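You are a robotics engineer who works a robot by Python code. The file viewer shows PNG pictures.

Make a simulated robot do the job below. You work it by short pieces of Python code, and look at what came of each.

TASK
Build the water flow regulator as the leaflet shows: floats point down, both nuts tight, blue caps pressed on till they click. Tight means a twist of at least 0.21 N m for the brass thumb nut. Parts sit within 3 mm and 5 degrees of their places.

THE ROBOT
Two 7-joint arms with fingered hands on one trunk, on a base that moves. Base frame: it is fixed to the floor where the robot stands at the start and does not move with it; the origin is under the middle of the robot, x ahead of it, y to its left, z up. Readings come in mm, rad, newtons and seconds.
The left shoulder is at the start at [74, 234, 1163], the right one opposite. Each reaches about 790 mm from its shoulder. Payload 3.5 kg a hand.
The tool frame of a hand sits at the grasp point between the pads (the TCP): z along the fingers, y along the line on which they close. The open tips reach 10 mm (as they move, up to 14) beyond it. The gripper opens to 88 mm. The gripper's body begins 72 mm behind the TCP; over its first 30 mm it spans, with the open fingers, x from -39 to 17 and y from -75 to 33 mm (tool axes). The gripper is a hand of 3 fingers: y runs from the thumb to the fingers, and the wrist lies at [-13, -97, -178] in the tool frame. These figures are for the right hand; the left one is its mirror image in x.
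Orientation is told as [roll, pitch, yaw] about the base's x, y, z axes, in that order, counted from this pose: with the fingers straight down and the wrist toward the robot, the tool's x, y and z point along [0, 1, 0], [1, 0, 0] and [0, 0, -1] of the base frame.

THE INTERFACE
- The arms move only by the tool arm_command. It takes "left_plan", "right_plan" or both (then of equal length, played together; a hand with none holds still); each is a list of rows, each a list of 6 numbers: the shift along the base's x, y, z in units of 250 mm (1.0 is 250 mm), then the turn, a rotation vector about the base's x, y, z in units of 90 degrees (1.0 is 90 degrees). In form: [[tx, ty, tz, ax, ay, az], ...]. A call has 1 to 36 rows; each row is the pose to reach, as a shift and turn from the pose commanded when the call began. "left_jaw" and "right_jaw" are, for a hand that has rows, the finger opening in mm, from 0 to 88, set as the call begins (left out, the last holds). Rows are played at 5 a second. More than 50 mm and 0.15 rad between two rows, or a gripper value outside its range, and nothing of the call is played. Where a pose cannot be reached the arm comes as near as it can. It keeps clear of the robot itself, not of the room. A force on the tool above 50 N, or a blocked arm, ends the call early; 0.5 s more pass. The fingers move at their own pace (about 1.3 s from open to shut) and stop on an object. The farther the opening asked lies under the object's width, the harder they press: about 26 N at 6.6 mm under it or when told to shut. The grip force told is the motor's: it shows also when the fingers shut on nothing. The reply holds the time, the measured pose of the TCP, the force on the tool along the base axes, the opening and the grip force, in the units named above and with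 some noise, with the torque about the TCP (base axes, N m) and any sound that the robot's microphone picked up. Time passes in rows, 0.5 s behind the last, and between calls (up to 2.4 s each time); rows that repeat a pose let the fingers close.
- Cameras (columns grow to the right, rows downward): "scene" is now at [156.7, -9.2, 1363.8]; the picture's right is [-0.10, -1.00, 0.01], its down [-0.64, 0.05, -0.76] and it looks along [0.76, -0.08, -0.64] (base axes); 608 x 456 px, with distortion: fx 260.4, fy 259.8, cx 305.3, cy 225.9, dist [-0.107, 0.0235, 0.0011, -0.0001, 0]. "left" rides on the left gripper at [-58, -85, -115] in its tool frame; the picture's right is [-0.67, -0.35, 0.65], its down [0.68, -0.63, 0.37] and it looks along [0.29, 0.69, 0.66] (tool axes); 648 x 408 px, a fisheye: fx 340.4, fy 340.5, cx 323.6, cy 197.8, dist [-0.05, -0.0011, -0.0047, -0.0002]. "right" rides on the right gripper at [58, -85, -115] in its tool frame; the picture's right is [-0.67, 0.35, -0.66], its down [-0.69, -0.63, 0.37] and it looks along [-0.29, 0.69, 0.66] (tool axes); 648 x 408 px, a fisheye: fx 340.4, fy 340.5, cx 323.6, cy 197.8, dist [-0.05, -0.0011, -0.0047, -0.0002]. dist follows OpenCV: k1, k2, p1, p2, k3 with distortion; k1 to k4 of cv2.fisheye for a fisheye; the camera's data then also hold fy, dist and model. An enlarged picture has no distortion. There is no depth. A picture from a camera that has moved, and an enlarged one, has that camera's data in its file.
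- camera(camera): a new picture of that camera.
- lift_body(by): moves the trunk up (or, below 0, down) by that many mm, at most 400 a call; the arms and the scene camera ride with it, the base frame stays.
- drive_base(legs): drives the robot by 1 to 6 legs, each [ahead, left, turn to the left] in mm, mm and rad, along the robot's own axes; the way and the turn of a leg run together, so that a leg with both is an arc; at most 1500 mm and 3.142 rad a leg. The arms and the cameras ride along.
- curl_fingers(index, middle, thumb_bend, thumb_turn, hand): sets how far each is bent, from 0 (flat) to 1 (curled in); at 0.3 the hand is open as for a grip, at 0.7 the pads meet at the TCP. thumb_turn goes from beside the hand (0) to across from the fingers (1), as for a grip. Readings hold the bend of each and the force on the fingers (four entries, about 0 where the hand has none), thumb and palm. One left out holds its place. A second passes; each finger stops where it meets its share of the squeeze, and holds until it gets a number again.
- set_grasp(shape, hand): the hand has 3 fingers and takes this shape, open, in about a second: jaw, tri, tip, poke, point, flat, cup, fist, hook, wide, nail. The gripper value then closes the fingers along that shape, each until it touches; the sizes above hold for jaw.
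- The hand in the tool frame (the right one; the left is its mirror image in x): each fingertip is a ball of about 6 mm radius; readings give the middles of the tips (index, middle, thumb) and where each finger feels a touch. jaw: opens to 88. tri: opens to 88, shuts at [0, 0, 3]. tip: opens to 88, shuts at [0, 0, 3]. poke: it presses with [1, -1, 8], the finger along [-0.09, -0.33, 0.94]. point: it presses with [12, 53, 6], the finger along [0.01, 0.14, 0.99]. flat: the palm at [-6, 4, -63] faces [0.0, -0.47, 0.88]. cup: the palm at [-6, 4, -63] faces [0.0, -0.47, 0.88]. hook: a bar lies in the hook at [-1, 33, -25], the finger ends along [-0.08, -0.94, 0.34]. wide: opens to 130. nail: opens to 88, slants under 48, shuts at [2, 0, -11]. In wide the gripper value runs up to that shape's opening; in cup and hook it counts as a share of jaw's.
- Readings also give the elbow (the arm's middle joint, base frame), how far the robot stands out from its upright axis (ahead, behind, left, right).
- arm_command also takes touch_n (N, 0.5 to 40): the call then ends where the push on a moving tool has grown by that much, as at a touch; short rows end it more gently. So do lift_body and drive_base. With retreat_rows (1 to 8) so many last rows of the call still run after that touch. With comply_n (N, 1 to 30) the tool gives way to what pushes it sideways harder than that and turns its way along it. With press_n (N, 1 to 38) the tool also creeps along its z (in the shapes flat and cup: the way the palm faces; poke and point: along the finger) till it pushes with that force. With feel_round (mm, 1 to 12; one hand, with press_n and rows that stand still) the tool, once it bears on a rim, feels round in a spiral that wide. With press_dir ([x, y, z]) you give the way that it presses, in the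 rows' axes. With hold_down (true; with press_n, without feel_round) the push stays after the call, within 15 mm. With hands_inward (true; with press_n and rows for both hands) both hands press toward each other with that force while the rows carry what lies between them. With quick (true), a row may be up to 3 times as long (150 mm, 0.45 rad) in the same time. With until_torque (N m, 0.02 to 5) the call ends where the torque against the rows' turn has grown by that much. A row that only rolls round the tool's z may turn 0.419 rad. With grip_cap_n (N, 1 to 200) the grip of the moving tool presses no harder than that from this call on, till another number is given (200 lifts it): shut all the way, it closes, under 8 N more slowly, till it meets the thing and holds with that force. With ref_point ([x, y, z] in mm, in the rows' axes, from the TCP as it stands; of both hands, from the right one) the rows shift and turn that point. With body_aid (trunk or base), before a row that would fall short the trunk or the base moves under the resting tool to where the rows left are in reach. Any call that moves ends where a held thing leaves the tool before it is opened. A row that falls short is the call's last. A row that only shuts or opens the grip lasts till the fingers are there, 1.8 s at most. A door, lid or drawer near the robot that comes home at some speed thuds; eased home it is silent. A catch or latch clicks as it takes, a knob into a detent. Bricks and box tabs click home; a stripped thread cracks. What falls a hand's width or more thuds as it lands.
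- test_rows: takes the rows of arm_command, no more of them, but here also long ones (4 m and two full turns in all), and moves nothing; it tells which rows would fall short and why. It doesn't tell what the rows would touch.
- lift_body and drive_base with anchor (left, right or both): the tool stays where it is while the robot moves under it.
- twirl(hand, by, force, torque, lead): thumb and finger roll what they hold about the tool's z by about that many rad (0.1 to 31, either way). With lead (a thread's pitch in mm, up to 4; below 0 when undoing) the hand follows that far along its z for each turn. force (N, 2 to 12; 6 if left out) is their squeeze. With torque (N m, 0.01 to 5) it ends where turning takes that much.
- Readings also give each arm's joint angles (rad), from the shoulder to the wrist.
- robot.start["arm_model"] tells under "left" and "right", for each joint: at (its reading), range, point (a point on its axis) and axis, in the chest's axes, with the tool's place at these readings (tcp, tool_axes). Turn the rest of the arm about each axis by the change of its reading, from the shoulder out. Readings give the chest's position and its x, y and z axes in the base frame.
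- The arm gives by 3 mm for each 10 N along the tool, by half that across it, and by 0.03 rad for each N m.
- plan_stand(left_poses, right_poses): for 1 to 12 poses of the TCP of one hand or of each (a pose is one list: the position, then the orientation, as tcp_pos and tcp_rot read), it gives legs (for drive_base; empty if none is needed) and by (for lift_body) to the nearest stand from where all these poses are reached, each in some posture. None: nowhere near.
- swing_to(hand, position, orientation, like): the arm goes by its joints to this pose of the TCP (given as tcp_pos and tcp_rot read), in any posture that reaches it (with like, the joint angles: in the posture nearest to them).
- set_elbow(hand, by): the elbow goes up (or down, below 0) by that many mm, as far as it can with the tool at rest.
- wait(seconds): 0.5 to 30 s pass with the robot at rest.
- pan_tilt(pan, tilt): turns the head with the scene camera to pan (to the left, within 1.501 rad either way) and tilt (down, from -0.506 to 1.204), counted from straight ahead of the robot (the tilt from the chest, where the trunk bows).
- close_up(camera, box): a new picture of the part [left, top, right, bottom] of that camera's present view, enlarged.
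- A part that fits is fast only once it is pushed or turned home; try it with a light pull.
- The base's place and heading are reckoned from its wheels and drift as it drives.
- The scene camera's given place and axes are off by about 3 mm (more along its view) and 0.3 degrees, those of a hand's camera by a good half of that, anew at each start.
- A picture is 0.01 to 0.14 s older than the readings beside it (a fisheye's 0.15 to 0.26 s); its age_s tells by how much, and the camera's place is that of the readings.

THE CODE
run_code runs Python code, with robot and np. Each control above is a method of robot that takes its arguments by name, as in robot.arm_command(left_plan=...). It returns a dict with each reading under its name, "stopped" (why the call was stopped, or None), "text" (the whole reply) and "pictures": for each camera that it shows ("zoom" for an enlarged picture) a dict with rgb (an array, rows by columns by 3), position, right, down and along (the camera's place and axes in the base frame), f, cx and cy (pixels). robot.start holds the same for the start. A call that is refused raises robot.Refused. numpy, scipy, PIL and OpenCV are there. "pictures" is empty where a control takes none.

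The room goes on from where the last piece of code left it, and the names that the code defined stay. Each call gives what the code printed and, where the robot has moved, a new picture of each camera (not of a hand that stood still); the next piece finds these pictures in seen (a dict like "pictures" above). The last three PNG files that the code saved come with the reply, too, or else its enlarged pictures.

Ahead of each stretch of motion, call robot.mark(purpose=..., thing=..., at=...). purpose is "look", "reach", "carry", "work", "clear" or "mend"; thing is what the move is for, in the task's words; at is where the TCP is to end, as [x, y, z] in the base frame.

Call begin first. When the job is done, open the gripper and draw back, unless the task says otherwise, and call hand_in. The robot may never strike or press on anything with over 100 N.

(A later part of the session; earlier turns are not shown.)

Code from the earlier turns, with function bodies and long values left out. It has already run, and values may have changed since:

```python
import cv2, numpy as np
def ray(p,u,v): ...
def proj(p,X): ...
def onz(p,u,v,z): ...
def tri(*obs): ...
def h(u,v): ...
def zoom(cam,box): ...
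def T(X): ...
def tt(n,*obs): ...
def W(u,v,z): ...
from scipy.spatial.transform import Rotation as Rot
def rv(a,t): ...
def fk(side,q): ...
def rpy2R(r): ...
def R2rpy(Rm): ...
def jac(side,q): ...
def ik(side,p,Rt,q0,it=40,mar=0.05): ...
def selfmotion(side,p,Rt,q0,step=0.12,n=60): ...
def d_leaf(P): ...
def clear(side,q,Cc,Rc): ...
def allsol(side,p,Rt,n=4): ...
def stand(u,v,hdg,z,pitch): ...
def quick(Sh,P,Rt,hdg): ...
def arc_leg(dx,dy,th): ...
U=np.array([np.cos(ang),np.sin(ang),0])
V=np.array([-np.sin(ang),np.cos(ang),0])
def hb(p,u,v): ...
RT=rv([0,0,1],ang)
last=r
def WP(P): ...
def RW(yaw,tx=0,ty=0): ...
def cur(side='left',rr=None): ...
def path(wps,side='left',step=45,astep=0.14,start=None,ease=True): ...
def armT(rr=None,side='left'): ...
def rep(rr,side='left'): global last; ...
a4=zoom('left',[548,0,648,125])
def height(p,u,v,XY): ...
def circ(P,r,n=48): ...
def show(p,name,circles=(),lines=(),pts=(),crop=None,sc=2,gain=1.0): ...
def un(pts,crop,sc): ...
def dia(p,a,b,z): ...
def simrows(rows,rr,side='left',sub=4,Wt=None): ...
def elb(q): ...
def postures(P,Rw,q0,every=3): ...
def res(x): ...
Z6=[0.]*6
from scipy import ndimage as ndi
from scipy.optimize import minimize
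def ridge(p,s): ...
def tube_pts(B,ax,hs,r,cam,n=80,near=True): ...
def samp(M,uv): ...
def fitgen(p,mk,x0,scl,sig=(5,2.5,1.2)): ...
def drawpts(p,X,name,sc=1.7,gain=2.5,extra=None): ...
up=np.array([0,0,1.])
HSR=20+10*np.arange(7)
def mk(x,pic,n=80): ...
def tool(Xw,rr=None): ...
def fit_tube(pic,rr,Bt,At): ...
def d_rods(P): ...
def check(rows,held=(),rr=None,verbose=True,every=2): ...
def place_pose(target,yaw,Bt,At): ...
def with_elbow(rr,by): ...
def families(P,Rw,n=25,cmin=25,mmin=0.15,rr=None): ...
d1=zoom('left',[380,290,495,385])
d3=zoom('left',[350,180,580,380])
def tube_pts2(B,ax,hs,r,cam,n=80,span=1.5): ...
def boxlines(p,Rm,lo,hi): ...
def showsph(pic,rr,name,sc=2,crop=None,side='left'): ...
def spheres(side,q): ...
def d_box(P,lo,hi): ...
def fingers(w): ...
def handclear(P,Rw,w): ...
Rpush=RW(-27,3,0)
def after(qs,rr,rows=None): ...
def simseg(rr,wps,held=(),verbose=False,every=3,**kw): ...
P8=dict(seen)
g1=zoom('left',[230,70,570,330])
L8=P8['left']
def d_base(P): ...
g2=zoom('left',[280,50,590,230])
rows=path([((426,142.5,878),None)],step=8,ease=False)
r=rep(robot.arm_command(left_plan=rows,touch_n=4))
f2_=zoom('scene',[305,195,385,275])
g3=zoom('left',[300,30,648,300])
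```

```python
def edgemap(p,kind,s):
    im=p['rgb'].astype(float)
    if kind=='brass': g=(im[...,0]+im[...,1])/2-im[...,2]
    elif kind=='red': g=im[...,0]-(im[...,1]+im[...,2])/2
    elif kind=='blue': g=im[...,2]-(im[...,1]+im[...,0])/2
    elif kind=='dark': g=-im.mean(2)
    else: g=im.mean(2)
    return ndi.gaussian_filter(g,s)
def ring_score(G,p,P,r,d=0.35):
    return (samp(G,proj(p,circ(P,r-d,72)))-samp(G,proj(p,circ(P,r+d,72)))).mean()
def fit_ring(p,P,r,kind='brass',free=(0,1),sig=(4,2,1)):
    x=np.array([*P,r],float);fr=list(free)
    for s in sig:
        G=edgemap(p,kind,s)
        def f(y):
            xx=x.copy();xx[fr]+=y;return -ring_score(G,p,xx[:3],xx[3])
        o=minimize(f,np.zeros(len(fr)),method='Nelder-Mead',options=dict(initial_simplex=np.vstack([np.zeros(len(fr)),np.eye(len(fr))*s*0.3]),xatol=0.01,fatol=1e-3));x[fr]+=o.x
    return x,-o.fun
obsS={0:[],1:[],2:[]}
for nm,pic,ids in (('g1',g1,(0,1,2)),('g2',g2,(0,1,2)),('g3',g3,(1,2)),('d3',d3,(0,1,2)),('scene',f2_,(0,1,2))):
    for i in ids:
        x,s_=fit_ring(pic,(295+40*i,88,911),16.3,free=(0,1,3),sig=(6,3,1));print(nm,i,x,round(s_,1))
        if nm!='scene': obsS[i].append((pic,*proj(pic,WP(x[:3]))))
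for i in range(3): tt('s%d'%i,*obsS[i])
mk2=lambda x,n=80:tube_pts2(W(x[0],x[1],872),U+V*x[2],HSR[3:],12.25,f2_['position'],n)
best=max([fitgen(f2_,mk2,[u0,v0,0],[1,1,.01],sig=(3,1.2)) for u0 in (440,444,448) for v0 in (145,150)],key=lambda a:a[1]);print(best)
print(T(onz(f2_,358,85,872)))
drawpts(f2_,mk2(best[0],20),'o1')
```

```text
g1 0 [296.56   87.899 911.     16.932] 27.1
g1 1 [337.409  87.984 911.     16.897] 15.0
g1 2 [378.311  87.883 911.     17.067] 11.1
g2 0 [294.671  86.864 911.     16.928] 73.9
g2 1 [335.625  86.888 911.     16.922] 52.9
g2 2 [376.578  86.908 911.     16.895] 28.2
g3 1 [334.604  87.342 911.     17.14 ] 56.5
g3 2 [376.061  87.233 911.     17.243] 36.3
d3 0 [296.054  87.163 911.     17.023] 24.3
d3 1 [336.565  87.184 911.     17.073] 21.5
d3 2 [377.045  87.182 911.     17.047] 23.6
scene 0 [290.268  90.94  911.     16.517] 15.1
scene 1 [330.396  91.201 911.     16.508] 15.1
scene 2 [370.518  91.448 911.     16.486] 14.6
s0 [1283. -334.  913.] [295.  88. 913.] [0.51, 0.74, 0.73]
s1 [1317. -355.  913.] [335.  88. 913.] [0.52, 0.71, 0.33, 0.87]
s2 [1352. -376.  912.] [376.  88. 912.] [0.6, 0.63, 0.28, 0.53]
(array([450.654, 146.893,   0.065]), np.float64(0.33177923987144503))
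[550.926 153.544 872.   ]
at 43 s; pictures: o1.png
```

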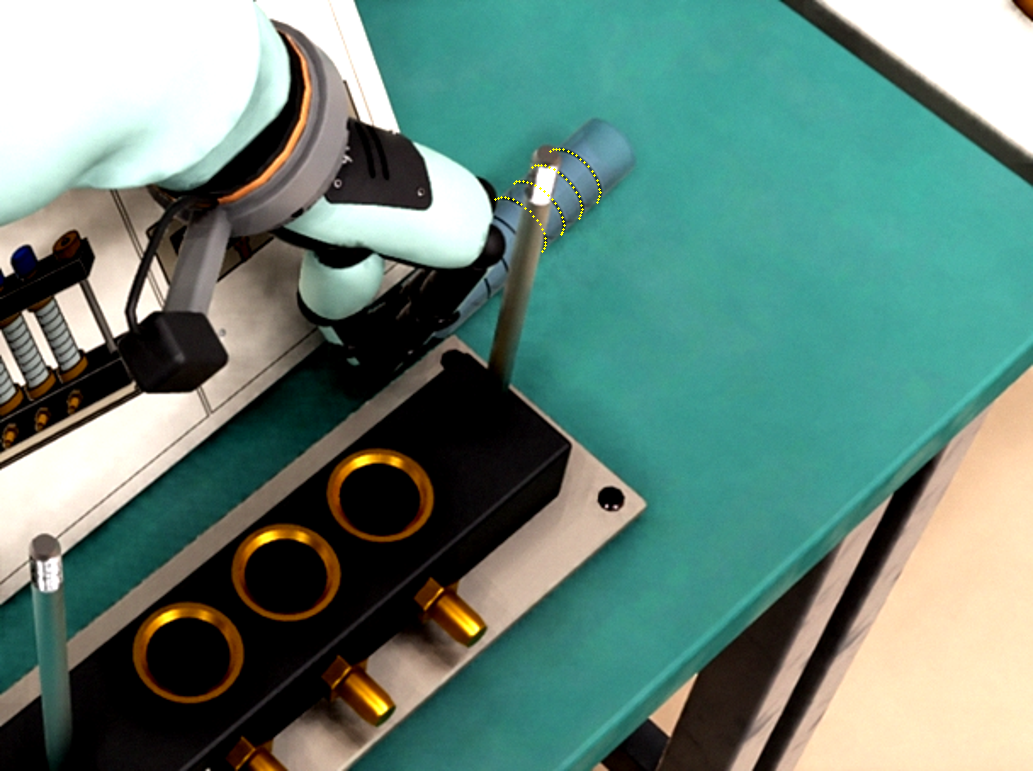

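```python
print(T(onz(d1,473,256,872)))
SOCK=[np.array([294.6,88,913]),np.array([334.7,88,913]),np.array([374.8,88,913])]
def RH(psi,dip=0):
    z=np.array([np.cos(np.radians(psi)),np.sin(np.radians(psi)),0]);x=np.array([0,0,-1.]);y=np.cross(z,x)
    return RT@np.c_[x,y,z]@rv([0,1,0],np.radians(dip))
wpC=[((420,141,925),Rpush),((462,138,995),RW(12)),((505,143,990),RW(70)),((511,148,915),RW(93.7))]
f=simseg(last,wpC,verbose=True,every=2)
f=simseg(f,[((511,148,874),None)],verbose=True)
from scipy.spatial.transform import Slerp
def slerp(Ra,Rb,t): return Slerp([0,1],Rot.from_matrix([Ra,Rb]))(t).as_matrix()
heldH=[((x_,0,3),12) for x_ in (-45,-20,20,55)]
for psi in (30,45,60,75):
    print('psi',psi)
    Ra=RW(93.7);Rb=RH(psi)
    g=simseg(f,[((511,143,920),Ra),((500,40,985),slerp(Ra,Rb,0.45)),((420,-5,1000),slerp(Ra,Rb,0.85)),((345,50,1000),Rb),((335,88,990),Rb),((335,88,958),Rb)],heldH,verbose=(psi==60),every=2)
    print(np.round(g['left_joint angles'],2),elb(g['left_joint angles']).round(0),[a.min().round(0) for a in handclear(np.array([335,88,958.]),Rb,45)])
```

```text
[313.194 145.303 872.   ]
0 [422. 142. 901.] elb [  64.  197. 1121.] [-0.    0.53 -0.08  1.57  1.11 -1.15 -0.18] leaf,wall,rod,held [ 23. 322.  28.   9.] lim 0.93
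2 [429. 142. 968.] elb [  60.  204. 1125.] [-0.02  0.55 -0.02  1.8   1.05 -1.34  0.18] leaf,wall,rod,held [ 29. 315.  33.  30.] lim 0.72
4 [446. 140. 990.] elb [  70.  180. 1113.] [ 0.01  0.46  0.01  1.87  0.84 -1.45  0.5 ] leaf,wall,rod,held [ 45. 339.  35.  33.] lim 0.65
6 [461. 139. 998.] elb [  86.  146. 1101.] [ 0.06  0.34  0.03  1.87  0.62 -1.56  0.77] leaf,wall,rod,held [ 68. 373.  26.  39.] lim 0.64
8 [475. 140. 997.] elb [ 107.  111. 1095.] [ 0.13  0.22  0.05  1.82  0.4  -1.65  1.  ] leaf,wall,rod,held [ 73. 405.  23.  49.] lim 0.62
10 [488. 141. 996.] elb [ 132.   78. 1096.] [ 0.21  0.11  0.09  1.73  0.21 -1.74  1.23] leaf,wall,rod,held [ 69. 398.  29.  57.] lim 0.51
12 [498. 143. 995.] elb [ 159.   49. 1104.] [ 0.31  0.02  0.15  1.61  0.04 -1.83  1.47] leaf,wall,rod,held [ 65. 392.  37.  56.] lim 0.42
14 [505. 145. 988.] elb [ 185.   27. 1117.] [ 0.41 -0.05  0.24  1.46 -0.1  -1.91  1.72] leaf,wall,rod,held [ 58. 388.  45.  54.] lim 0.35
16 [509. 148. 934.] elb [ 210.   23. 1132.] [ 0.51 -0.06  0.32  1.14 -0.22 -1.85  2.05] leaf,wall,rod,held [ 30. 384.  31.  29.] lim 0.34
17 [509. 149. 918.] elb [ 220.   25. 1138.] [ 0.55 -0.05  0.34  1.02 -0.24 -1.82  2.14] leaf,wall,rod,held [ 23. 383.  34.  23.] lim 0.36
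rows 18 worst leaf,wall,rod/held,limit [ 22.9  309.61   9.22   0.34]
0 [509. 149. 877.] elb [ 231.   36. 1145.] [ 0.58  0.    0.3   0.8  -0.27 -1.67  2.21] leaf,wall,rod,held [ 12. 383.  12.  12.] lim 0.4
rows 1 worst leaf,wall,rod/held,limit [ 11.79 382.86  11.55   0.4 ]
psi 30
rows 16 worst leaf,wall,rod/held,limit [ 17.56 384.33  14.47   0.02]
[ 0.15 -0.32 -0.13  1.41 -0.88 -1.67  2.98] [ 102.  -53. 1102.] [np.float64(73.0), np.float64(7.0), np.float64(25.0)]
psi 45
rows 17 worst leaf,wall,rod/held,limit [ 17.33 384.3   14.12   0.04]
[ 0.3  -0.34  0.01  1.29 -0.81 -1.81  2.97] [ 138.  -60. 1115.] [np.float64(76.0), np.float64(19.0), np.float64(27.0)]
psi 60
0 [509. 148. 898.] elb [ 224.   30. 1140.] [ 0.56 -0.03  0.32  0.93 -0.25 -1.75  2.17] leaf,wall,rod,held [ 17. 384.  23.  14.] lim 0.38
2 [508. 115. 957.] elb [ 200.  -10. 1130.] [ 0.5  -0.17  0.29  1.22 -0.35 -1.91  2.27] leaf,wall,rod,held [ 67. 421.  39.  20.] lim 0.23
4 [505.  81. 974.] elb [ 179.  -38. 1127.] [ 0.44 -0.27  0.19  1.27 -0.54 -1.9   2.55] leaf,wall,rod,held [109. 462.  31.  20.] lim 0.14
6 [501.  52. 984.] elb [ 169.  -60. 1130.] [ 0.41 -0.34  0.13  1.2  -0.73 -1.91  2.9 ] leaf,wall,rod,held [145. 473.  34.  43.] lim 0.06
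8 [499.  46. 986.] elb [ 168.  -66. 1132.] [ 0.42 -0.36  0.14  1.17 -0.79 -1.91  2.98] leaf,wall,rod,held [152. 473.  36.  49.] lim 0.02
10 [499.  46. 986.] elb [ 168.  -66. 1132.] [ 0.42 -0.36  0.14  1.17 -0.79 -1.91  2.98] leaf,wall,rod,held [152. 473.  36.  49.] lim 0.02
12 [499.  46. 986.] elb [ 168.  -66. 1132.] [ 0.42 -0.36  0.14  1.17 -0.79 -1.91  2.98] leaf,wall,rod,held [152. 473.  36.  49.] lim 0.02
14 [499.  46. 986.] elb [ 168.  -66. 1132.] [ 0.42 -0.36  0.14  1.17 -0.79 -1.91  2.98] leaf,wall,rod,held [152. 473.  36.  49.] lim 0.02
16 [499.  46. 986.] elb [ 168.  -66. 1132.] [ 0.42 -0.36  0.14  1.17 -0.79 -1.91  2.98] leaf,wall,rod,held [152. 473.  36.  49.] lim 0.02
17 [499.  46. 986.] elb [ 168.  -66. 1132.] [ 0.42 -0.36  0.14  1.17 -0.79 -1.91  2.98] leaf,wall,rod,held [152. 473.  36.  49.] lim 0.02
rows 18 worst leaf,wall,rod/held,limit [ 17.21 384.31  13.94   0.02]
[ 0.42 -0.36  0.14  1.17 -0.79 -1.91  2.98] [ 165.  -65. 1129.] [np.float64(81.0), np.float64(25.0), np.float64(27.0)]
psi 75
rows 18 worst leaf,wall,rod/held,limit [ 17.59 384.44  14.53   0.02]
[ 0.51 -0.34  0.23  1.07 -0.73 -2.    2.98] [ 188.  -62. 1140.] [np.float64(87.0), np.float64(38.0), np.float64(28.0)]
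at 43 s; pictures: none, as the robot has not moved
```

```python
def RH2(psi):
    z=np.array([np.cos(np.radians(psi)),np.sin(np.radians(psi)),0]);x=np.array([0,0,1.]);y=np.cross(z,x)
    return RT@np.c_[x,y,z]
heldH=[((x_,0,3),12) for x_ in (-45,-20,20,55)]
for psi in (75,90,105,120):
    print('psi',psi)
    Ra=RW(93.7);Rb=RH2(psi)
    g=simseg(f,[((511,143,915),Ra),((505,60,960),slerp(Ra,Rb,0.25)),((440,10,1000),slerp(Ra,Rb,0.7)),((350,35,1000),Rb),((335,88,985),Rb),((335,88,950),Rb)],heldH,verbose=(psi==105),every=2)
    Rb_=RT.T@Rb
    print(np.round(g['left_joint angles'],2),elb(g['left_joint angles']).round(0),[a.min().round(0) for a in handclear(np.array([335,88,950.]),Rb,45)],'cam',(np.array([335,88,950])+Rb_@[-63,-97,-127]).round(0))
```

```text
psi 75
rows 21 worst leaf,wall,rod/held,limit [ 17.54 357.84  12.61   0.19]
[-0.01  0.44 -1.03  1.56 -0.65 -2.01  1.06] [  44.  152. 1096.] [np.float64(88.0), np.float64(36.0), np.float64(26.0)] cam [208. -10. 887.]
psi 90
rows 20 worst leaf,wall,rod/held,limit [ 17.45 384.44  12.43   0.15]
[-0.    0.25 -0.86  1.43 -0.6  -2.15  1.08] [  51.  100. 1082.] [np.float64(91.0), np.float64(47.0), np.float64(25.0)] cam [238. -39. 887.]
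psi 105
0 [509. 148. 899.] elb [ 224.   29. 1140.] [ 0.56 -0.03  0.32  0.93 -0.25 -1.76  2.17] leaf,wall,rod,held [ 17. 384.  23.  14.] lim 0.37
2 [508. 104. 947.] elb [ 228.   -5. 1148.] [ 0.6  -0.13  0.29  1.01 -0.31 -1.99  2.13] leaf,wall,rod,held [ 77. 432.  59.  18.] lim 0.27
4 [504.  65. 961.] elb [ 242.  -28. 1166.] [ 0.69 -0.19  0.24  0.84 -0.38 -2.11  2.11] leaf,wall,rod,held [125. 474.  76.  15.] lim 0.21
6 [494.  42. 978.] elb [ 247.  -44. 1175.] [ 0.73 -0.23  0.18  0.73 -0.43 -2.22  2.04] leaf,wall,rod,held [159. 474.  84.  25.] lim 0.17
8 [475.  23. 993.] elb [ 233.  -57. 1169.] [ 0.69 -0.28  0.08  0.74 -0.49 -2.32  1.9 ] leaf,wall,rod,held [186. 474.  88.  35.] lim 0.12
10 [ 450.   12. 1002.] elb [ 205.  -61. 1150.] [ 0.57 -0.3  -0.08  0.83 -0.54 -2.38  1.7 ] leaf,wall,rod,held [202. 473.  88.  45.] lim 0.1
12 [ 421.   13. 1003.] elb [ 169.  -48. 1125.] [ 0.41 -0.26 -0.3   0.96 -0.57 -2.39  1.47] leaf,wall,rod,held [206. 473.  83.  49.] lim 0.14
14 [ 385.   20. 1003.] elb [ 126.  -18. 1100.] [ 0.23 -0.15 -0.53  1.15 -0.58 -2.4   1.22] leaf,wall,rod,held [201. 472.  77.  53.] lim 0.25
16 [339.  63. 999.] elb [  74.   41. 1082.] [ 0.05  0.04 -0.68  1.41 -0.57 -2.38  1.05] leaf,wall,rod,held [151. 472.  55.  65.] lim 0.44
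18 [333.  89. 953.] elb [  74.   49. 1082.] [ 0.05  0.07 -0.66  1.26 -0.57 -2.29  1.16] leaf,wall,rod,held [116. 470.  42.  64.] lim 0.47
rows 19 worst leaf,wall,rod/held,limit [ 17.38 384.37  11.99   0.1 ]
[ 0.05  0.07 -0.66  1.26 -0.57 -2.29  1.16] [  71.   50. 1079.] [np.float64(85.0), np.float64(37.0), np.float64(24.0)] cam [274. -60. 887.]
psi 120
rows 18 worst leaf,wall,rod/held,limit [ 17.36 384.3   12.2    0.07]
[ 0.15 -0.09 -0.41  1.05 -0.53 -2.44  1.31] [ 105.    6. 1088.] [np.float64(79.0), np.float64(24.0), np.float64(23.0)] cam [314. -70. 887.]
at 43 s; pictures: none, as the robot has not moved
```

```python
robot.mark(purpose='mend',thing='regrasp the fallen tube',at=list(W(512,148,874)))
rows=path([((420,141,900),Rpush),((425,141,955),RW(-20,2))])
r=rep(robot.arm_command(left_plan=rows))
rows=path([((462,138,997),RW(15)),((505,143,990),RW(70)),((512,148,912),RW(93.7))]);qs=check(rows,verbose=False)
r=rep(robot.arm_command(left_plan=rows,left_jaw=50));print(qs[-1].round(2),r['left_fingertips'])
h1_=zoom('left',[300,170,480,370])
h2_=zoom('scene',[315,190,385,260])
```

```text
t 43.8 stop: None | TCP [424.  138.6 957.8] rpy [  0.1   2.  -20.1] | F [0.9 0.2 0.1] Tq [ 0.026 -0.043  0.04 ] | w 0.0 g 12.6
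   elbow [  54.  205. 1125.] q [-0.033, 0.548, -0.024, 1.782, 1.065, -1.314, 0.115] clear(leaf,wall) [ 29. 316.] chest [  -0.9 -193.8 1380.8]
    ["left joints allow a turn about the tool's z of: [4.363, -1.571]"]
rows 16 worst leaf,wall,rod/held,limit [ 20.79 320.58  20.91   0.34]
t 47.4 stop: None | TCP [511.8 152.  910.4] rpy [-0.3 -0.1 93.9] | F [-0.2 -0.3 -0.7] Tq [-0.029 -0.029  0.01 ] | w 49.4 g 0.1
   elbow [ 221.   63. 1137.] q [0.52, 0.101, 0.063, 1.0, 0.072, -1.92, 2.318] clear(leaf,wall) [ 19. 381.] chest [  -0.5 -195.2 1380.5]
    ["left joints allow a turn about the tool's z of: [3.142, -0.524]"]
[ 0.56 -0.04  0.35  0.99 -0.25 -1.79  2.14] [[-5.1, 31.1, 3.3], [8.9, 31.2, 3.2], [0.2, -31.5, 2.1]]
at 47 s; pictures: scene, left, 091_zoom.png, 092_zoom.png
```

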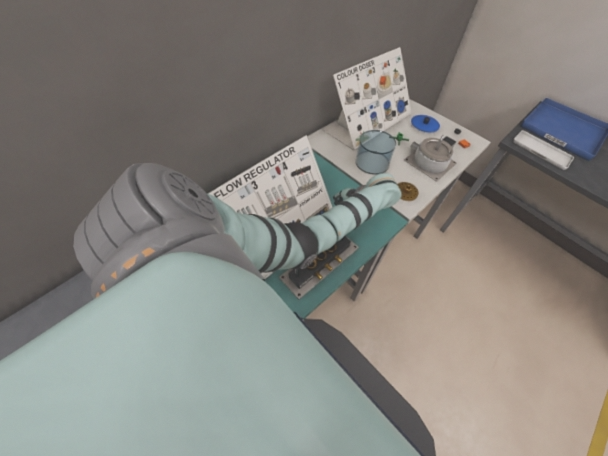

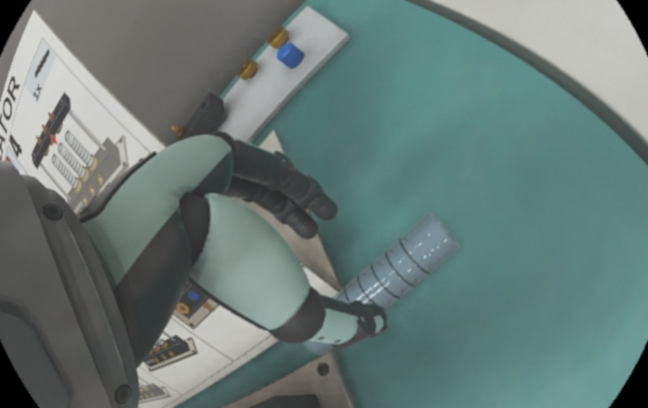

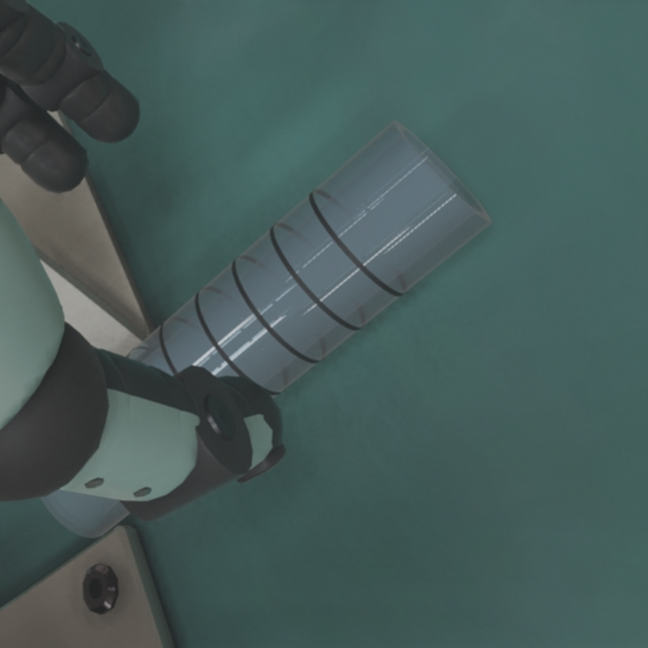

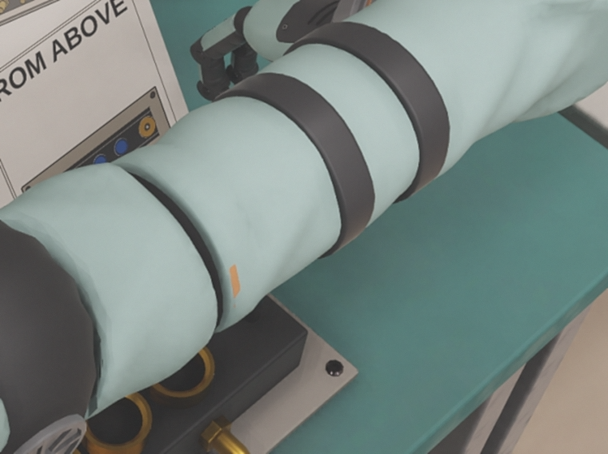

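```python
r11=last
RR=12.25
mk2=lambda x,n=80:tube_pts2(W(x[0],x[1],x[2]),U+V*x[3],HSR[2:],RR,h1_['position'],n)
print(T(onz(h1_,440,172,872)))
for u0 in (450,455,460):
    b=fitgen(h1_,mk2,[u0,146,872,0.06],[1,1,1,.01],sig=(4,2,1.2));print(b)
    if u0==455:best=b
drawpts(h1_,mk2(best[0],20),'o1')
Cc,Rc=armT();S_,r_=spheres('left',last['left_joint angles']);print((d_rods(S_@Rc.T+Cc)-r_).round(0)[:24])
rows=path([((513,149,874),None)],step=12);qs=check(rows,every=1)
S_,r_=spheres('left',qs[-1]);print((d_rods(S_@Rc.T+Cc)-r_).round(0)[:24],(d_leaf(S_@Rc.T+Cc)-r_).round(0)[21:])
print('nuts/cap');h3_=zoom('left',[170,0,360,140])
```

```text
[554.728 149.447 872.   ]
(array([455.055, 142.473, 872.039,   0.073]), np.float64(0.7164726755578271))
(array([455.054, 142.474, 872.037,   0.073]), np.float64(0.7164725629344894))
(array([455.052, 142.474, 872.032,   0.073]), np.float64(0.7164717871466861))
[337. 287. 237. 187. 137.  88.  40.  44.  39.  39.  45.  55.  68.  62.
  47.  35.  26.  24.  29.  38.  51.  48.  37.  35.]
0 [509. 151. 906.] elb [ 219.   61. 1136.] [ 0.52  0.1   0.06  0.98  0.07 -1.9   2.32] leaf,wall,rod,held [ 18. 382.  21.  18.] lim 0.5
1 [509. 150. 897.] elb [ 222.   62. 1138.] [ 0.53  0.11  0.04  0.93  0.06 -1.86  2.33] leaf,wall,rod,held [ 16. 382.  17.  16.] lim 0.51
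2 [510. 149. 888.] elb [ 225.   62. 1140.] [ 0.55  0.11  0.03  0.88  0.05 -1.82  2.34] leaf,wall,rod,held [ 14. 383.  12.  14.] lim 0.51
3 [510. 148. 879.] elb [ 229.   62. 1143.] [ 0.56  0.12  0.01  0.82  0.05 -1.78  2.35] leaf,wall,rod,held [ 13. 384.   8.  13.] lim 0.52
4 [510. 148. 874.] elb [ 231.   62. 1145.] [ 0.57  0.12  0.01  0.79  0.04 -1.76  2.36] leaf,wall,rod,held [ 12. 384.   7.  12.] lim 0.52
rows 5 worst leaf,wall,rod/held,limit [ 12.41 381.59   6.89   0.5 ]
[337. 287. 237. 188. 139.  91.  46.  50.  45.  44.  49.  58.  68.  50.
  33.  18.   8.   7.  15.  27.  43.  40.  38.  36.] [142. 109.  85. 165. 151.  66.  41.  20.  63. 104. 110. 114. 116. 115.
 111. 103.  95.  93.  98.  12.  56.]
nuts/cap
at 47 s; pictures: o1.png
```

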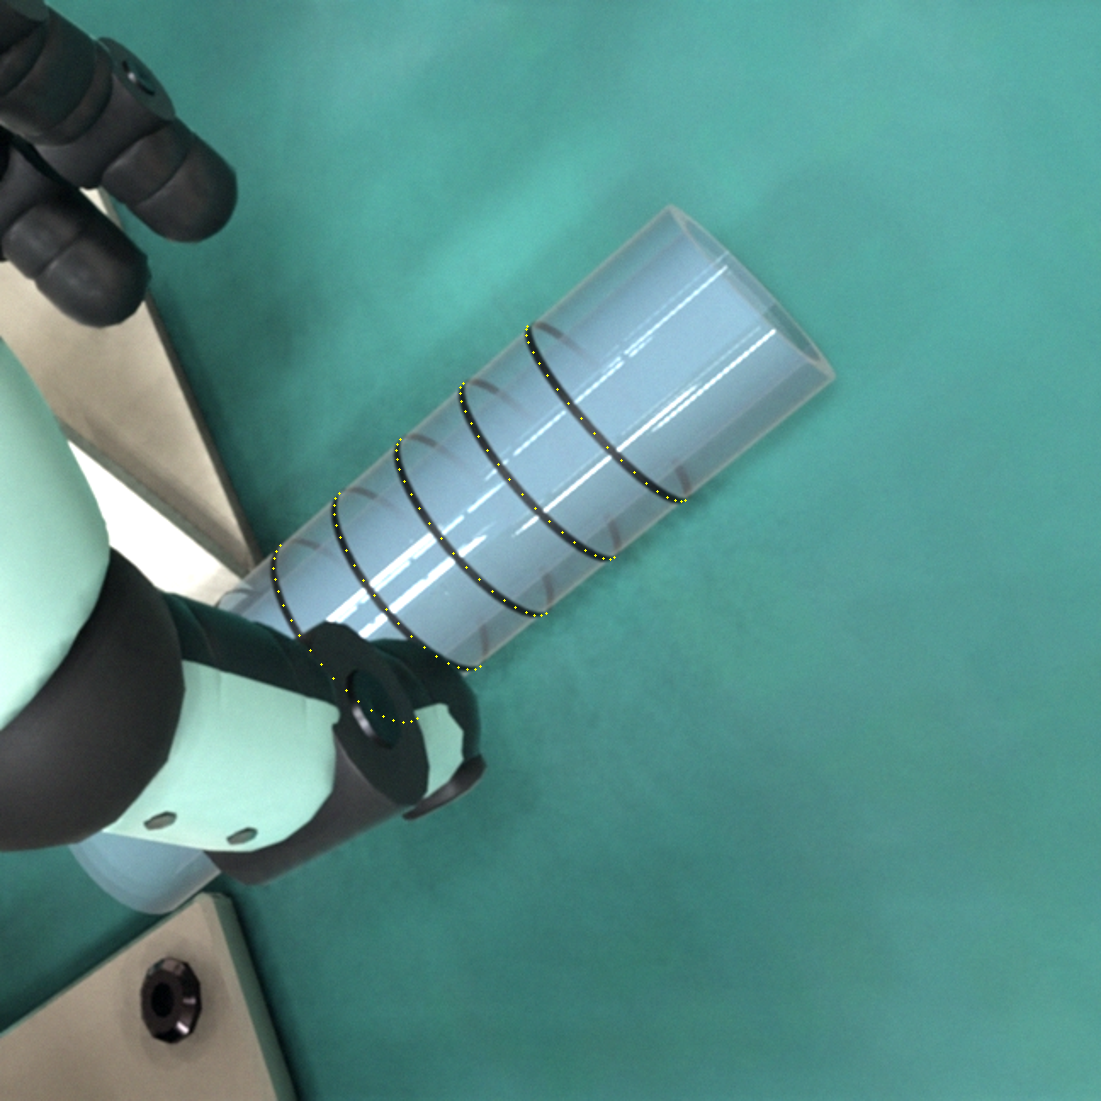

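```python
for tx in (-10,-5,0,5,10):
    rows=path([((513,146.7,874.5),RW(94.2,tx))],step=12);print(tx,end=' ');qs=check(rows,verbose=False)
postures((513,146.7,874.5),RW(94.2),last['left_joint angles'],every=200)
Cc,Rc=armT();q=simrows(path([((513,146.7,874.5),RW(94.2))],step=12),last)[-1];p,Rm,_,_=fk('left',q)
for q in sorted(selfmotion('left',p,Rm,q),key=lambda q:q[2])[::3]:
    S_,r_=spheres('left',q);print(q.round(2),elb(q).round(0),(d_rods(S_@Rc.T+Cc)-r_).min().round(0))
```

```text
-10 rows 5 worst leaf,wall,rod/held,limit [ 17.74 382.75  13.03   0.49]
-5 rows 5 worst leaf,wall,rod/held,limit [ 15.26 382.31  13.16   0.5 ]
0 rows 5 worst leaf,wall,rod/held,limit [ 13.21 381.88   9.41   0.5 ]
5 rows 5 worst leaf,wall,rod/held,limit [ 11.71 381.44   3.91   0.51]
10 rows 5 worst leaf,wall,rod/held,limit [ 10.83 380.02   2.03   0.51]
[ 1.23  0.37 -2.44  0.76  2.06 -1.16  2.78] [ 332.   80. 1277.] [ 15. 386.]
[ 1.25  0.36 -2.51  0.79  2.11 -1.12  2.79] [ 334.   76. 1282.] 35.0
[ 1.19  0.43 -2.26  0.79  1.9  -1.25  2.84] [ 328.   96. 1274.] 34.0
[ 1.11  0.48 -2.01  0.79  1.72 -1.38  2.87] [ 318.  113. 1261.] 31.0
[ 1.01  0.51 -1.74  0.8   1.53 -1.5   2.88] [ 306.  125. 1245.] 26.0
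[ 0.91  0.52 -1.47  0.8   1.35 -1.62  2.86] [ 292.  132. 1227.] 20.0
[ 0.82  0.49 -1.2   0.79  1.16 -1.72  2.82] [ 277.  132. 1207.] 15.0
[ 0.73  0.44 -0.94  0.79  0.96 -1.79  2.76] [ 264.  126. 1189.] 11.0
[ 0.66  0.37 -0.69  0.79  0.75 -1.83  2.68] [ 252.  114. 1172.] 8.0
[ 0.61  0.29 -0.44  0.78  0.52 -1.84  2.58] [ 243.   98. 1160.] 7.0
[ 0.59  0.2  -0.21  0.78  0.28 -1.81  2.47] [ 237.   80. 1151.] 7.0
[ 0.58  0.11  0.01  0.78  0.04 -1.76  2.36] [ 233.   60. 1146.] 9.0
[ 0.59  0.03  0.23  0.78 -0.19 -1.69  2.26] [ 233.   40. 1145.] 13.0
[ 0.62 -0.05  0.45  0.78 -0.43 -1.61  2.16] [ 235.   21. 1148.] 17.0
[ 0.66 -0.12  0.68  0.79 -0.66 -1.51  2.07] [ 240.    3. 1154.] 21.0
[ 0.72 -0.18  0.91  0.79 -0.89 -1.41  2.  ] [ 246.  -12. 1163.] 25.0
[ 0.8  -0.23  1.15  0.79 -1.12 -1.3   1.94] [ 255.  -25. 1175.] 30.0
[ 0.88 -0.25  1.39  0.8  -1.35 -1.2   1.91] [ 265.  -34. 1188.] 33.0
[ 0.97 -0.26  1.63  0.8  -1.58 -1.1   1.89] [ 276.  -40. 1202.] 35.0
[ 1.06 -0.24  1.86  0.79 -1.82 -1.01  1.91] [ 287.  -42. 1217.] 35.0
[ 1.13 -0.21  2.09  0.79 -2.07 -0.93  1.95] [ 297.  -39. 1232.] 35.0
[ 1.2  -0.17  2.3   0.79 -2.33 -0.87  2.02] [ 307.  -34. 1245.] 35.0
[ 1.25 -0.11  2.51  0.79 -2.6  -0.83  2.12] [ 316.  -26. 1257.] 35.0
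at 47 s; pictures: none, as the robot has not moved
```

```python
rows=path([((512,147,874),RW(94.2,-4))],step=10)
r=rep(robot.arm_command(left_plan=rows,touch_n=4))
print(r['left_fingertips'],r['left_finger forces'],r.get('left_touch'))
if not r['stopped']:
    r=rep(robot.arm_command(left_plan=[Z6,Z6],left_jaw=20.5,grip_cap_n=10))
    print(r['left_fingertips'],r['left_finger forces'],r.get('left_touch'))
    h1_=zoom('left',[270,150,450,350])
```

```text
t 49.2 stop: None | TCP [512.6 147.  873.2] rpy [ 0.3 -4.1 93.9] | F [-0.4 -1.2  0. ] Tq [ 0.012 -0.039  0.   ] | w 49.4 g 0.0
   elbow [ 239.   57. 1150.] q [0.602, 0.103, -0.014, 0.721, -0.014, -1.766, 2.407] clear(leaf,wall) [ 16. 389.] chest [  -0.7 -195.3 1380.5]
    ["left joints allow a turn about the tool's z of: [1.92, -0.175]"]
[[-5.1, 31.1, 3.3], [8.9, 31.2, 3.2], [0.2, -31.5, 2.1]] [0.0, 0.0, 0.1, 0.0, 0.0, 0.0] None
t 51.1 stop: None | TCP [513.7 146.4 873.6] rpy [ 0.3 -4.  93.9] | F [ 0.2 -0.3  0.5] Tq [-0.019  0.012 -0.02 ] | w 20.2 g 3.1
   elbow [ 242.   58. 1154.] q [0.606, 0.105, -0.014, 0.712, -0.014, -1.761, 2.407] clear(leaf,wall) [ 16. 388.] chest [  -0.7 -195.3 1380.5]
    ["left joints allow a turn about the tool's z of: [1.92, -0.175]"]
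[[-5.8, 16.6, 3.1], [8.8, 16.0, 2.3], [1.2, -16.1, 2.9]] [3.2, 1.9, 0.1, 0.0, 4.9, 0.0] [[-5.8, 12.2, 3.1], [8.7, 11.9, 3.0], [-0.6, -11.3, 3.0]]
at 51 s; pictures: scene, left, 097_zoom.png
```

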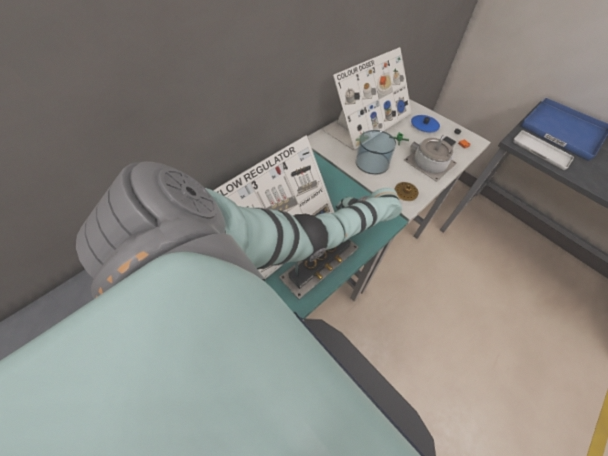

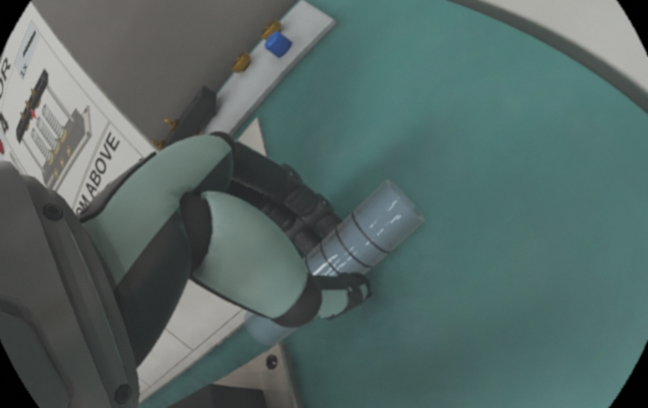

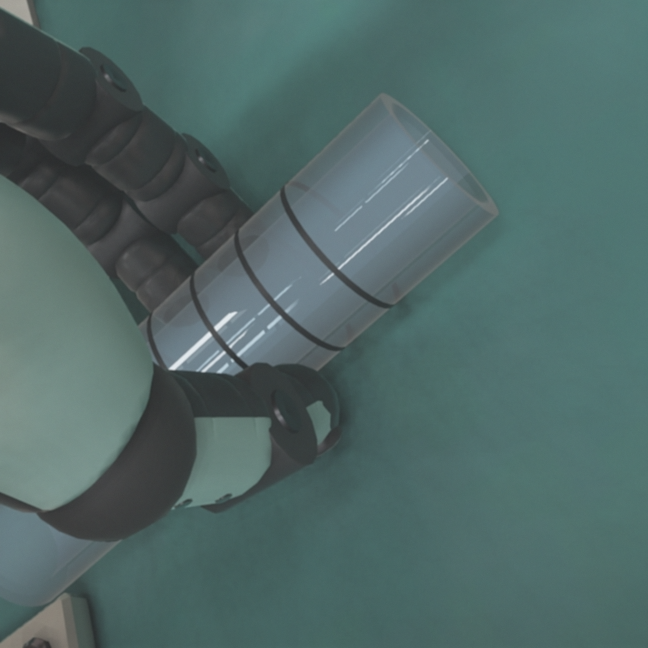

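```python
def fit_tube_g(pic,rr,Bt,At,hs,sig=(4,2,1.2),span=1.5):
    p,Rm=cur('left',rr);At=np.array(At,float);e1=np.cross(At,[0,1,0]);e1/=np.linalg.norm(e1);e2=np.cross(At,e1)
    def mk(x,n=80): return tube_pts2(p+Rm@x[:3],Rm@(At+e1*x[3]+e2*x[4]),hs,RR,pic['position'],n,span)
    x,sc_=fitgen(pic,mk,[*Bt,0,0],[1,1,1,.01,.01],sig)
    a=At+e1*x[3]+e2*x[4];return x[:3],a/np.linalg.norm(a),sc_,mk(x,20)
Bt,At,sc_,X=fit_tube_g(h1_,last,(-41.5,0,2.5),(1,0,0),HSR[:4]);print(Bt,At,sc_,Bt-At*Bt[0]/At[0])
drawpts(h1_,X,'o1')
def upright(Rw,At):
    a=Rw@At;k=np.cross(a,up);n=np.linalg.norm(k)
    return Rot.from_rotvec(k/max(n,1e-9)*np.arctan2(n,a@up)).as_matrix()@Rw
Ra=cur()[1];Rb=upright(RH2(100),At)
Ph=T(WP(SOCK[1]+[0,0,14])-Rb@Bt);print(Ph)
heldH=[((x_,0,3),12) for x_ in (-41,-20,20,58)]
wps=[((513,143,915),Ra),((505,62,960),slerp(Ra,Rb,0.25)),((440,12,1000),slerp(Ra,Rb,0.7)),((350,35,1005),Rb),(Ph+[0,0,22],Rb),(Ph,Rb)]
rows=path(wps);qs=check(rows,heldH,every=2);print(robot.test_rows(left_plan=rows)['text'])
```

```text
[-38.597   2.355   5.017] [ 0.998 -0.034 -0.045] 0.6604227964950276 [0.    1.048 3.264]
[334.237  84.609 965.842]
0 [511. 146. 897.] elb [ 230.   54. 1143.] [ 0.57  0.09  0.02  0.86  0.   -1.87  2.38] leaf,wall,rod,held [ 21. 389.  24.  15.] lim 0.49
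2 [508. 106. 945.] elb [ 230.   24. 1144.] [ 0.58 -0.01  0.02  0.98 -0.02 -2.13  2.33] leaf,wall,rod,held [ 77. 432.  60.  17.] lim 0.4
4 [504.  67. 959.] elb [ 242.   -3. 1158.] [ 0.66 -0.08 -0.05  0.85 -0.07 -2.25  2.27] leaf,wall,rod,held [124. 475.  76.  11.] lim 0.32
6 [494.  44. 975.] elb [ 243.  -20. 1163.] [ 0.68 -0.12 -0.13  0.79 -0.1  -2.35  2.16] leaf,wall,rod,held [157. 475.  82.  19.] lim 0.28
8 [476.  25. 989.] elb [ 229.  -31. 1154.] [ 0.63 -0.16 -0.24  0.83 -0.13 -2.45  2.01] leaf,wall,rod,held [184. 475.  87.  30.] lim 0.24
10 [452.  14. 999.] elb [ 205.  -29. 1137.] [ 0.53 -0.16 -0.39  0.94 -0.15 -2.53  1.83] leaf,wall,rod,held [201. 474.  89.  40.] lim 0.24
12 [ 424.   13. 1003.] elb [ 176.  -10. 1116.] [ 0.41 -0.1  -0.57  1.09 -0.15 -2.59  1.62] leaf,wall,rod,held [208. 474.  80.  47.] lim 0.27
14 [ 391.   19. 1006.] elb [ 144.   23. 1098.] [ 0.29  0.01 -0.76  1.27 -0.12 -2.64  1.42] leaf,wall,rod,held [175. 474.  72.  51.] lim 0.22
16 [ 341.   48. 1005.] elb [ 101.   77. 1087.] [ 0.15  0.19 -0.9   1.53 -0.1  -2.68  1.27] leaf,wall,rod,held [122. 442.  69.  67.] lim 0.18
18 [332.  85. 968.] elb [  93.  101. 1089.] [ 0.12  0.27 -0.92  1.46 -0.09 -2.58  1.34] leaf,wall,rod,held [102. 418.  49.  62.] lim 0.28
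rows 19 worst leaf,wall,rod/held,limit [ 21.46 388.74   9.35   0.18]
every row is in reach
left fingertips at the last pose, as now bent (base frame): [[1330.0, -360.0, 960.0], [1331.0, -359.0, 974.0], [1300.0, -349.0, 966.0]]
at 51 s; pictures: scene, o1.png
```

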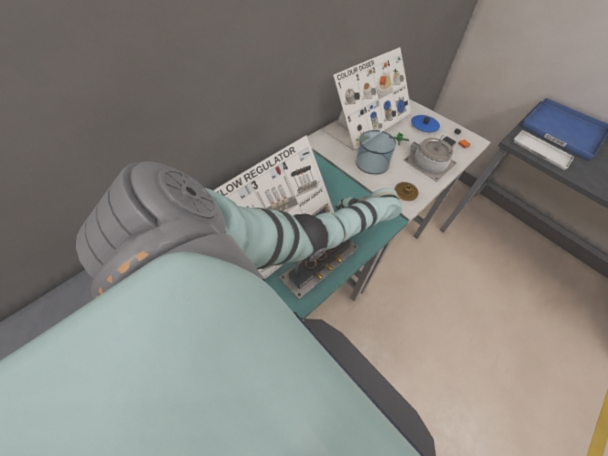

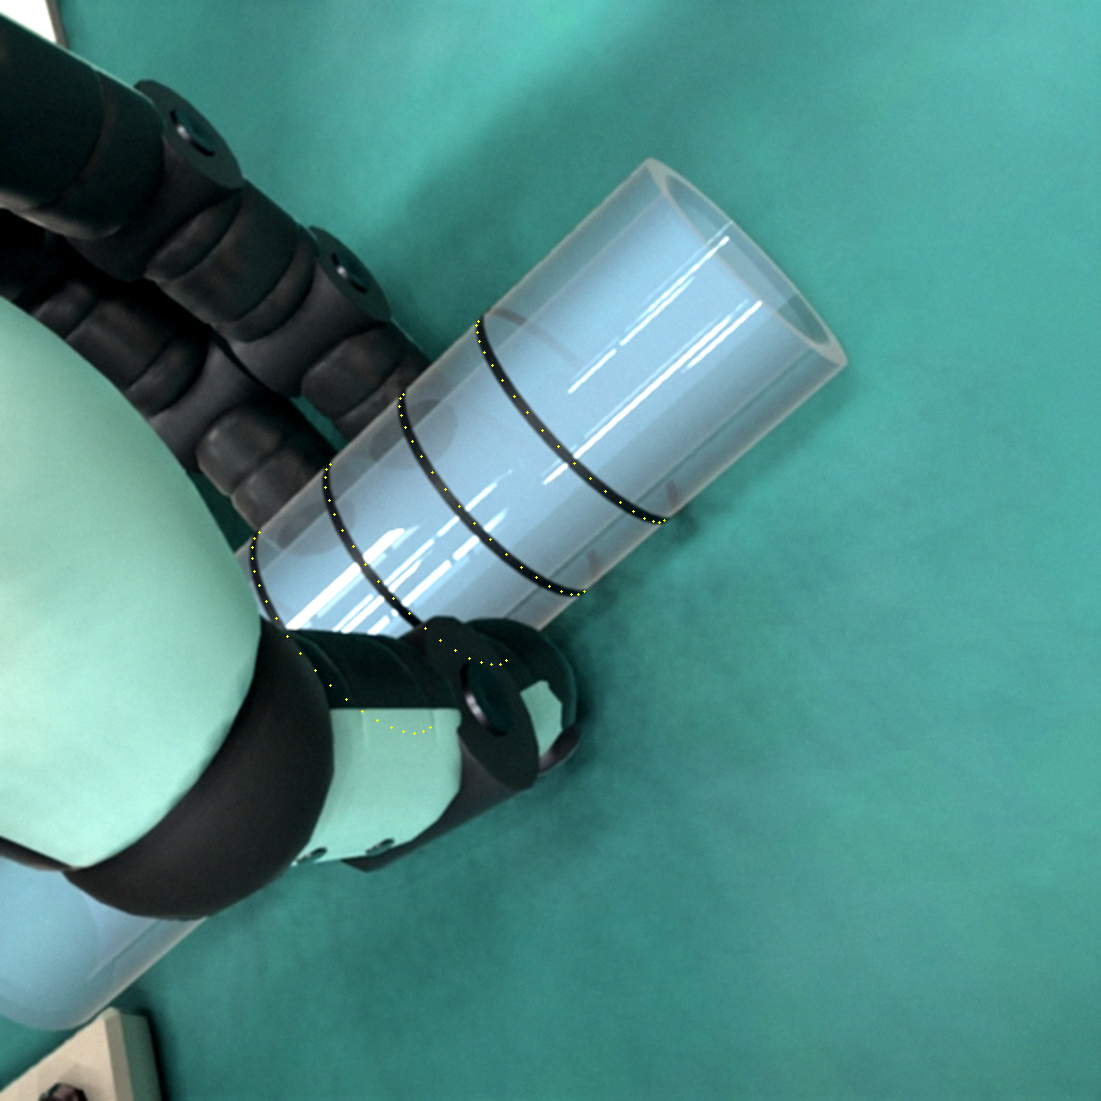

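```python
def gs(r): print('   tips',r['left_fingertips'],'F',r['left_finger forces'],'touch',r.get('left_touch'))
robot.mark(purpose='mend',thing='carry the recovered tube to the middle socket',at=list(W(334,85,942)))
r=rep(robot.arm_command(left_plan=path([((514,143,890),None),((514,135,918),None)],step=15)));gs(r)
At=np.array([1,-0.02,-0.005]);At/=np.linalg.norm(At);Bt=np.array([-39.5,1.3,3.3])
Ra=cur()[1];Rb=upright(RH2(100),At);Ph=T(WP(SOCK[1]+[0,0,14])-Rb@Bt)
wps=[((510,70,955),slerp(Ra,Rb,0.25)),((470,45,990),slerp(Ra,Rb,0.6)),((400,42,1000),slerp(Ra,Rb,0.93)),((345,62,997),Rb),(Ph+[0,0,15],Rb),(Ph,Rb)]
rows=path(wps);qs=check(rows,[((x_,0,3),12) for x_ in (-30,-10,10,30,50)],every=2)
```

```text
t 52.6 stop: None | TCP [513.9 135.8 917.8] rpy [ 0.3 -4.  93.9] | F [-0.1 -0.9 -0.7] Tq [ 0.007 -0.031  0.04 ] | w 17.3 g 0.5
   elbow [ 224.   52. 1142.] q [0.548, 0.07, 0.023, 0.97, 0.042, -1.986, 2.393] clear(leaf,wall) [ 37. 400.] chest [  -0.7 -195.  1381.6]
    ["left joints allow a turn about the tool's z of: [3.316, -0.524]"]
   tips [[-5.1, 15.7, 3.4], [10.0, 16.1, 4.5], [0.0, -17.7, 2.9]] F [0.9, 0.6, 0.0, 0.1, 1.3, 0.0] touch [[-3.5, 10.9, 4.2], [10.1, 10.6, 2.0], [-0.1, -11.7, 2.9]]
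0 [511. 123. 926.] elb [ 229.   41. 1144.] [ 0.57  0.05  0.01  0.95  0.03 -2.03  2.38] leaf,wall,rod,held [ 52. 413.  46.  34.] lim 0.45
2 [509.  83. 947.] elb [ 246.   11. 1160.] [ 0.66 -0.03 -0.06  0.82 -0.02 -2.18  2.33] leaf,wall,rod,held [103. 460.  75.  20.] lim 0.37
4 [504.  63. 964.] elb [ 256.   -8. 1172.] [ 0.72 -0.08 -0.13  0.71 -0.05 -2.27  2.23] leaf,wall,rod,held [136. 475.  83.  22.] lim 0.33
6 [490.  51. 980.] elb [ 246.  -18. 1166.] [ 0.69 -0.11 -0.22  0.73 -0.09 -2.38  2.08] leaf,wall,rod,held [158. 475.  83.  20.] lim 0.3
8 [470.  44. 991.] elb [ 224.  -15. 1148.] [ 0.6  -0.1  -0.35  0.84 -0.11 -2.47  1.89] leaf,wall,rod,held [171. 474.  78.  16.] lim 0.3
10 [449.  43. 997.] elb [ 201.   -1. 1129.] [ 0.5  -0.06 -0.52  0.96 -0.12 -2.52  1.69] leaf,wall,rod,held [178. 474.  71.  16.] lim 0.34
12 [ 421.   41. 1001.] elb [ 172.   24. 1110.] [ 0.39  0.02 -0.7   1.13 -0.11 -2.57  1.48] leaf,wall,rod,held [180. 474.  58.  20.] lim 0.29
14 [ 359.   51. 1001.] elb [ 117.   70. 1091.] [ 0.2   0.16 -0.89  1.41 -0.11 -2.65  1.3 ] leaf,wall,rod,held [131. 449.  58.  50.] lim 0.21
16 [332.  84. 969.] elb [  94.   96. 1089.] [ 0.13  0.25 -0.93  1.41 -0.12 -2.59  1.35] leaf,wall,rod,held [107. 423.  50.  62.] lim 0.27
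rows 17 worst leaf,wall,rod/held,limit [ 51.58 412.92  15.77   0.21]
at 53 s; pictures: scene, left
```

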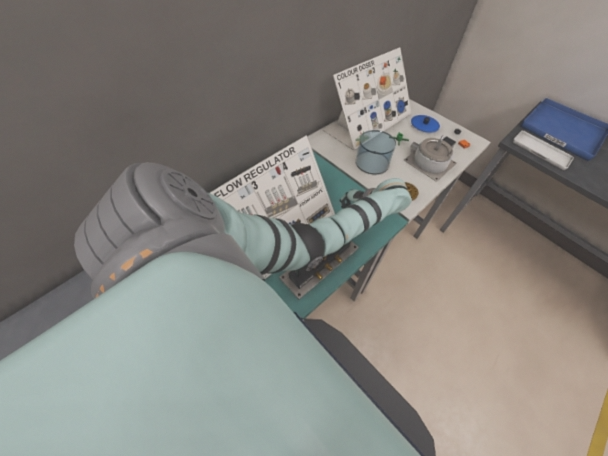

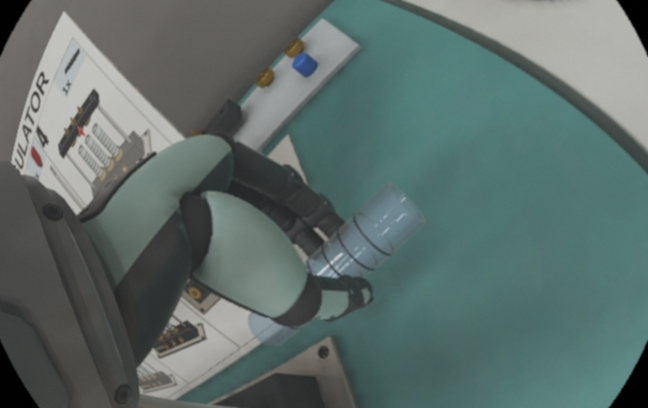

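```python
r=rep(robot.arm_command(left_plan=[Z6],left_jaw=10,grip_cap_n=7));gs(r)
```

```text
t 53.3 stop: None | TCP [514.  135.7 917.7] rpy [ 0.3 -4.  93.9] | F [-0.7 -0.4 -0.3] Tq [-0.005  0.009  0.02 ] | w 17.8 g 6.3
   elbow [ 224.   52. 1142.] q [0.55, 0.07, 0.023, 0.969, 0.04, -1.984, 2.393] clear(leaf,wall) [ 38. 400.] chest [  -0.7 -195.  1381.6]
    ["left joints allow a turn about the tool's z of: [3.316, -0.524]"]
   tips [[-5.1, 15.4, 2.8], [10.0, 16.1, 4.5], [-0.7, -15.6, 2.6]] F [4.0, 2.5, 0.0, 0.0, 6.4, 0.0] touch [[-4.9, 11.3, 3.3], [10.1, 11.6, 3.8], [-0.1, -12.5, 2.9]]
at 53 s; pictures: scene
```

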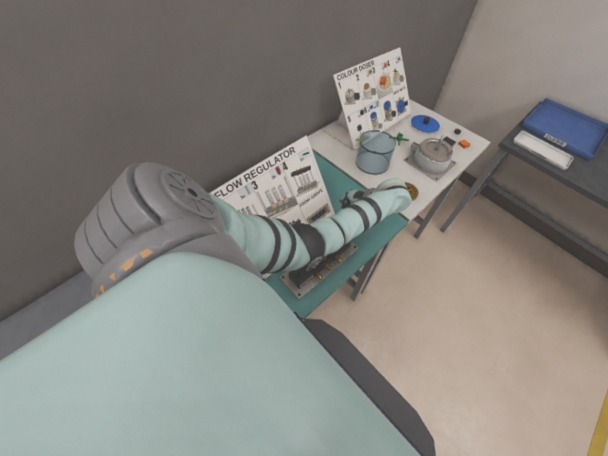

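```python
rows=path(wps)
r=rep(robot.arm_command(left_plan=rows));gs(r)
i1=zoom('left',[310,100,530,320])
i2=zoom('scene',[295,215,350,285])
```

```text
t 57.9 stop: None | TCP [334.1  83.8 966.7] rpy [89.6  1.1 10.1] | F [-0.4  1.   0.9] Tq [-0.002  0.022  0.   ] | w 19.4 g 6.9
   elbow [  88.   97. 1087.] q [0.101, 0.229, -0.883, 1.414, -0.22, -2.515, 1.281] clear(leaf,wall) [110. 428.] chest [  -1.3 -195.2 1381.1]
    ["left joints allow a turn about the tool's z of: [1.745, -0.873]"]
   tips [[-5.1, 15.4, 2.8], [9.5, 16.1, 2.5], [0.1, -16.5, 2.3]] F [3.6, 3.1, 0.0, 0.1, 6.6, 0.0] touch [[-5.1, 12.1, 3.1], [8.7, 12.1, 2.7], [0.0, -12.2, 2.2]]
at 58 s; pictures: scene, left, 106_zoom.png, 107_zoom.png
```

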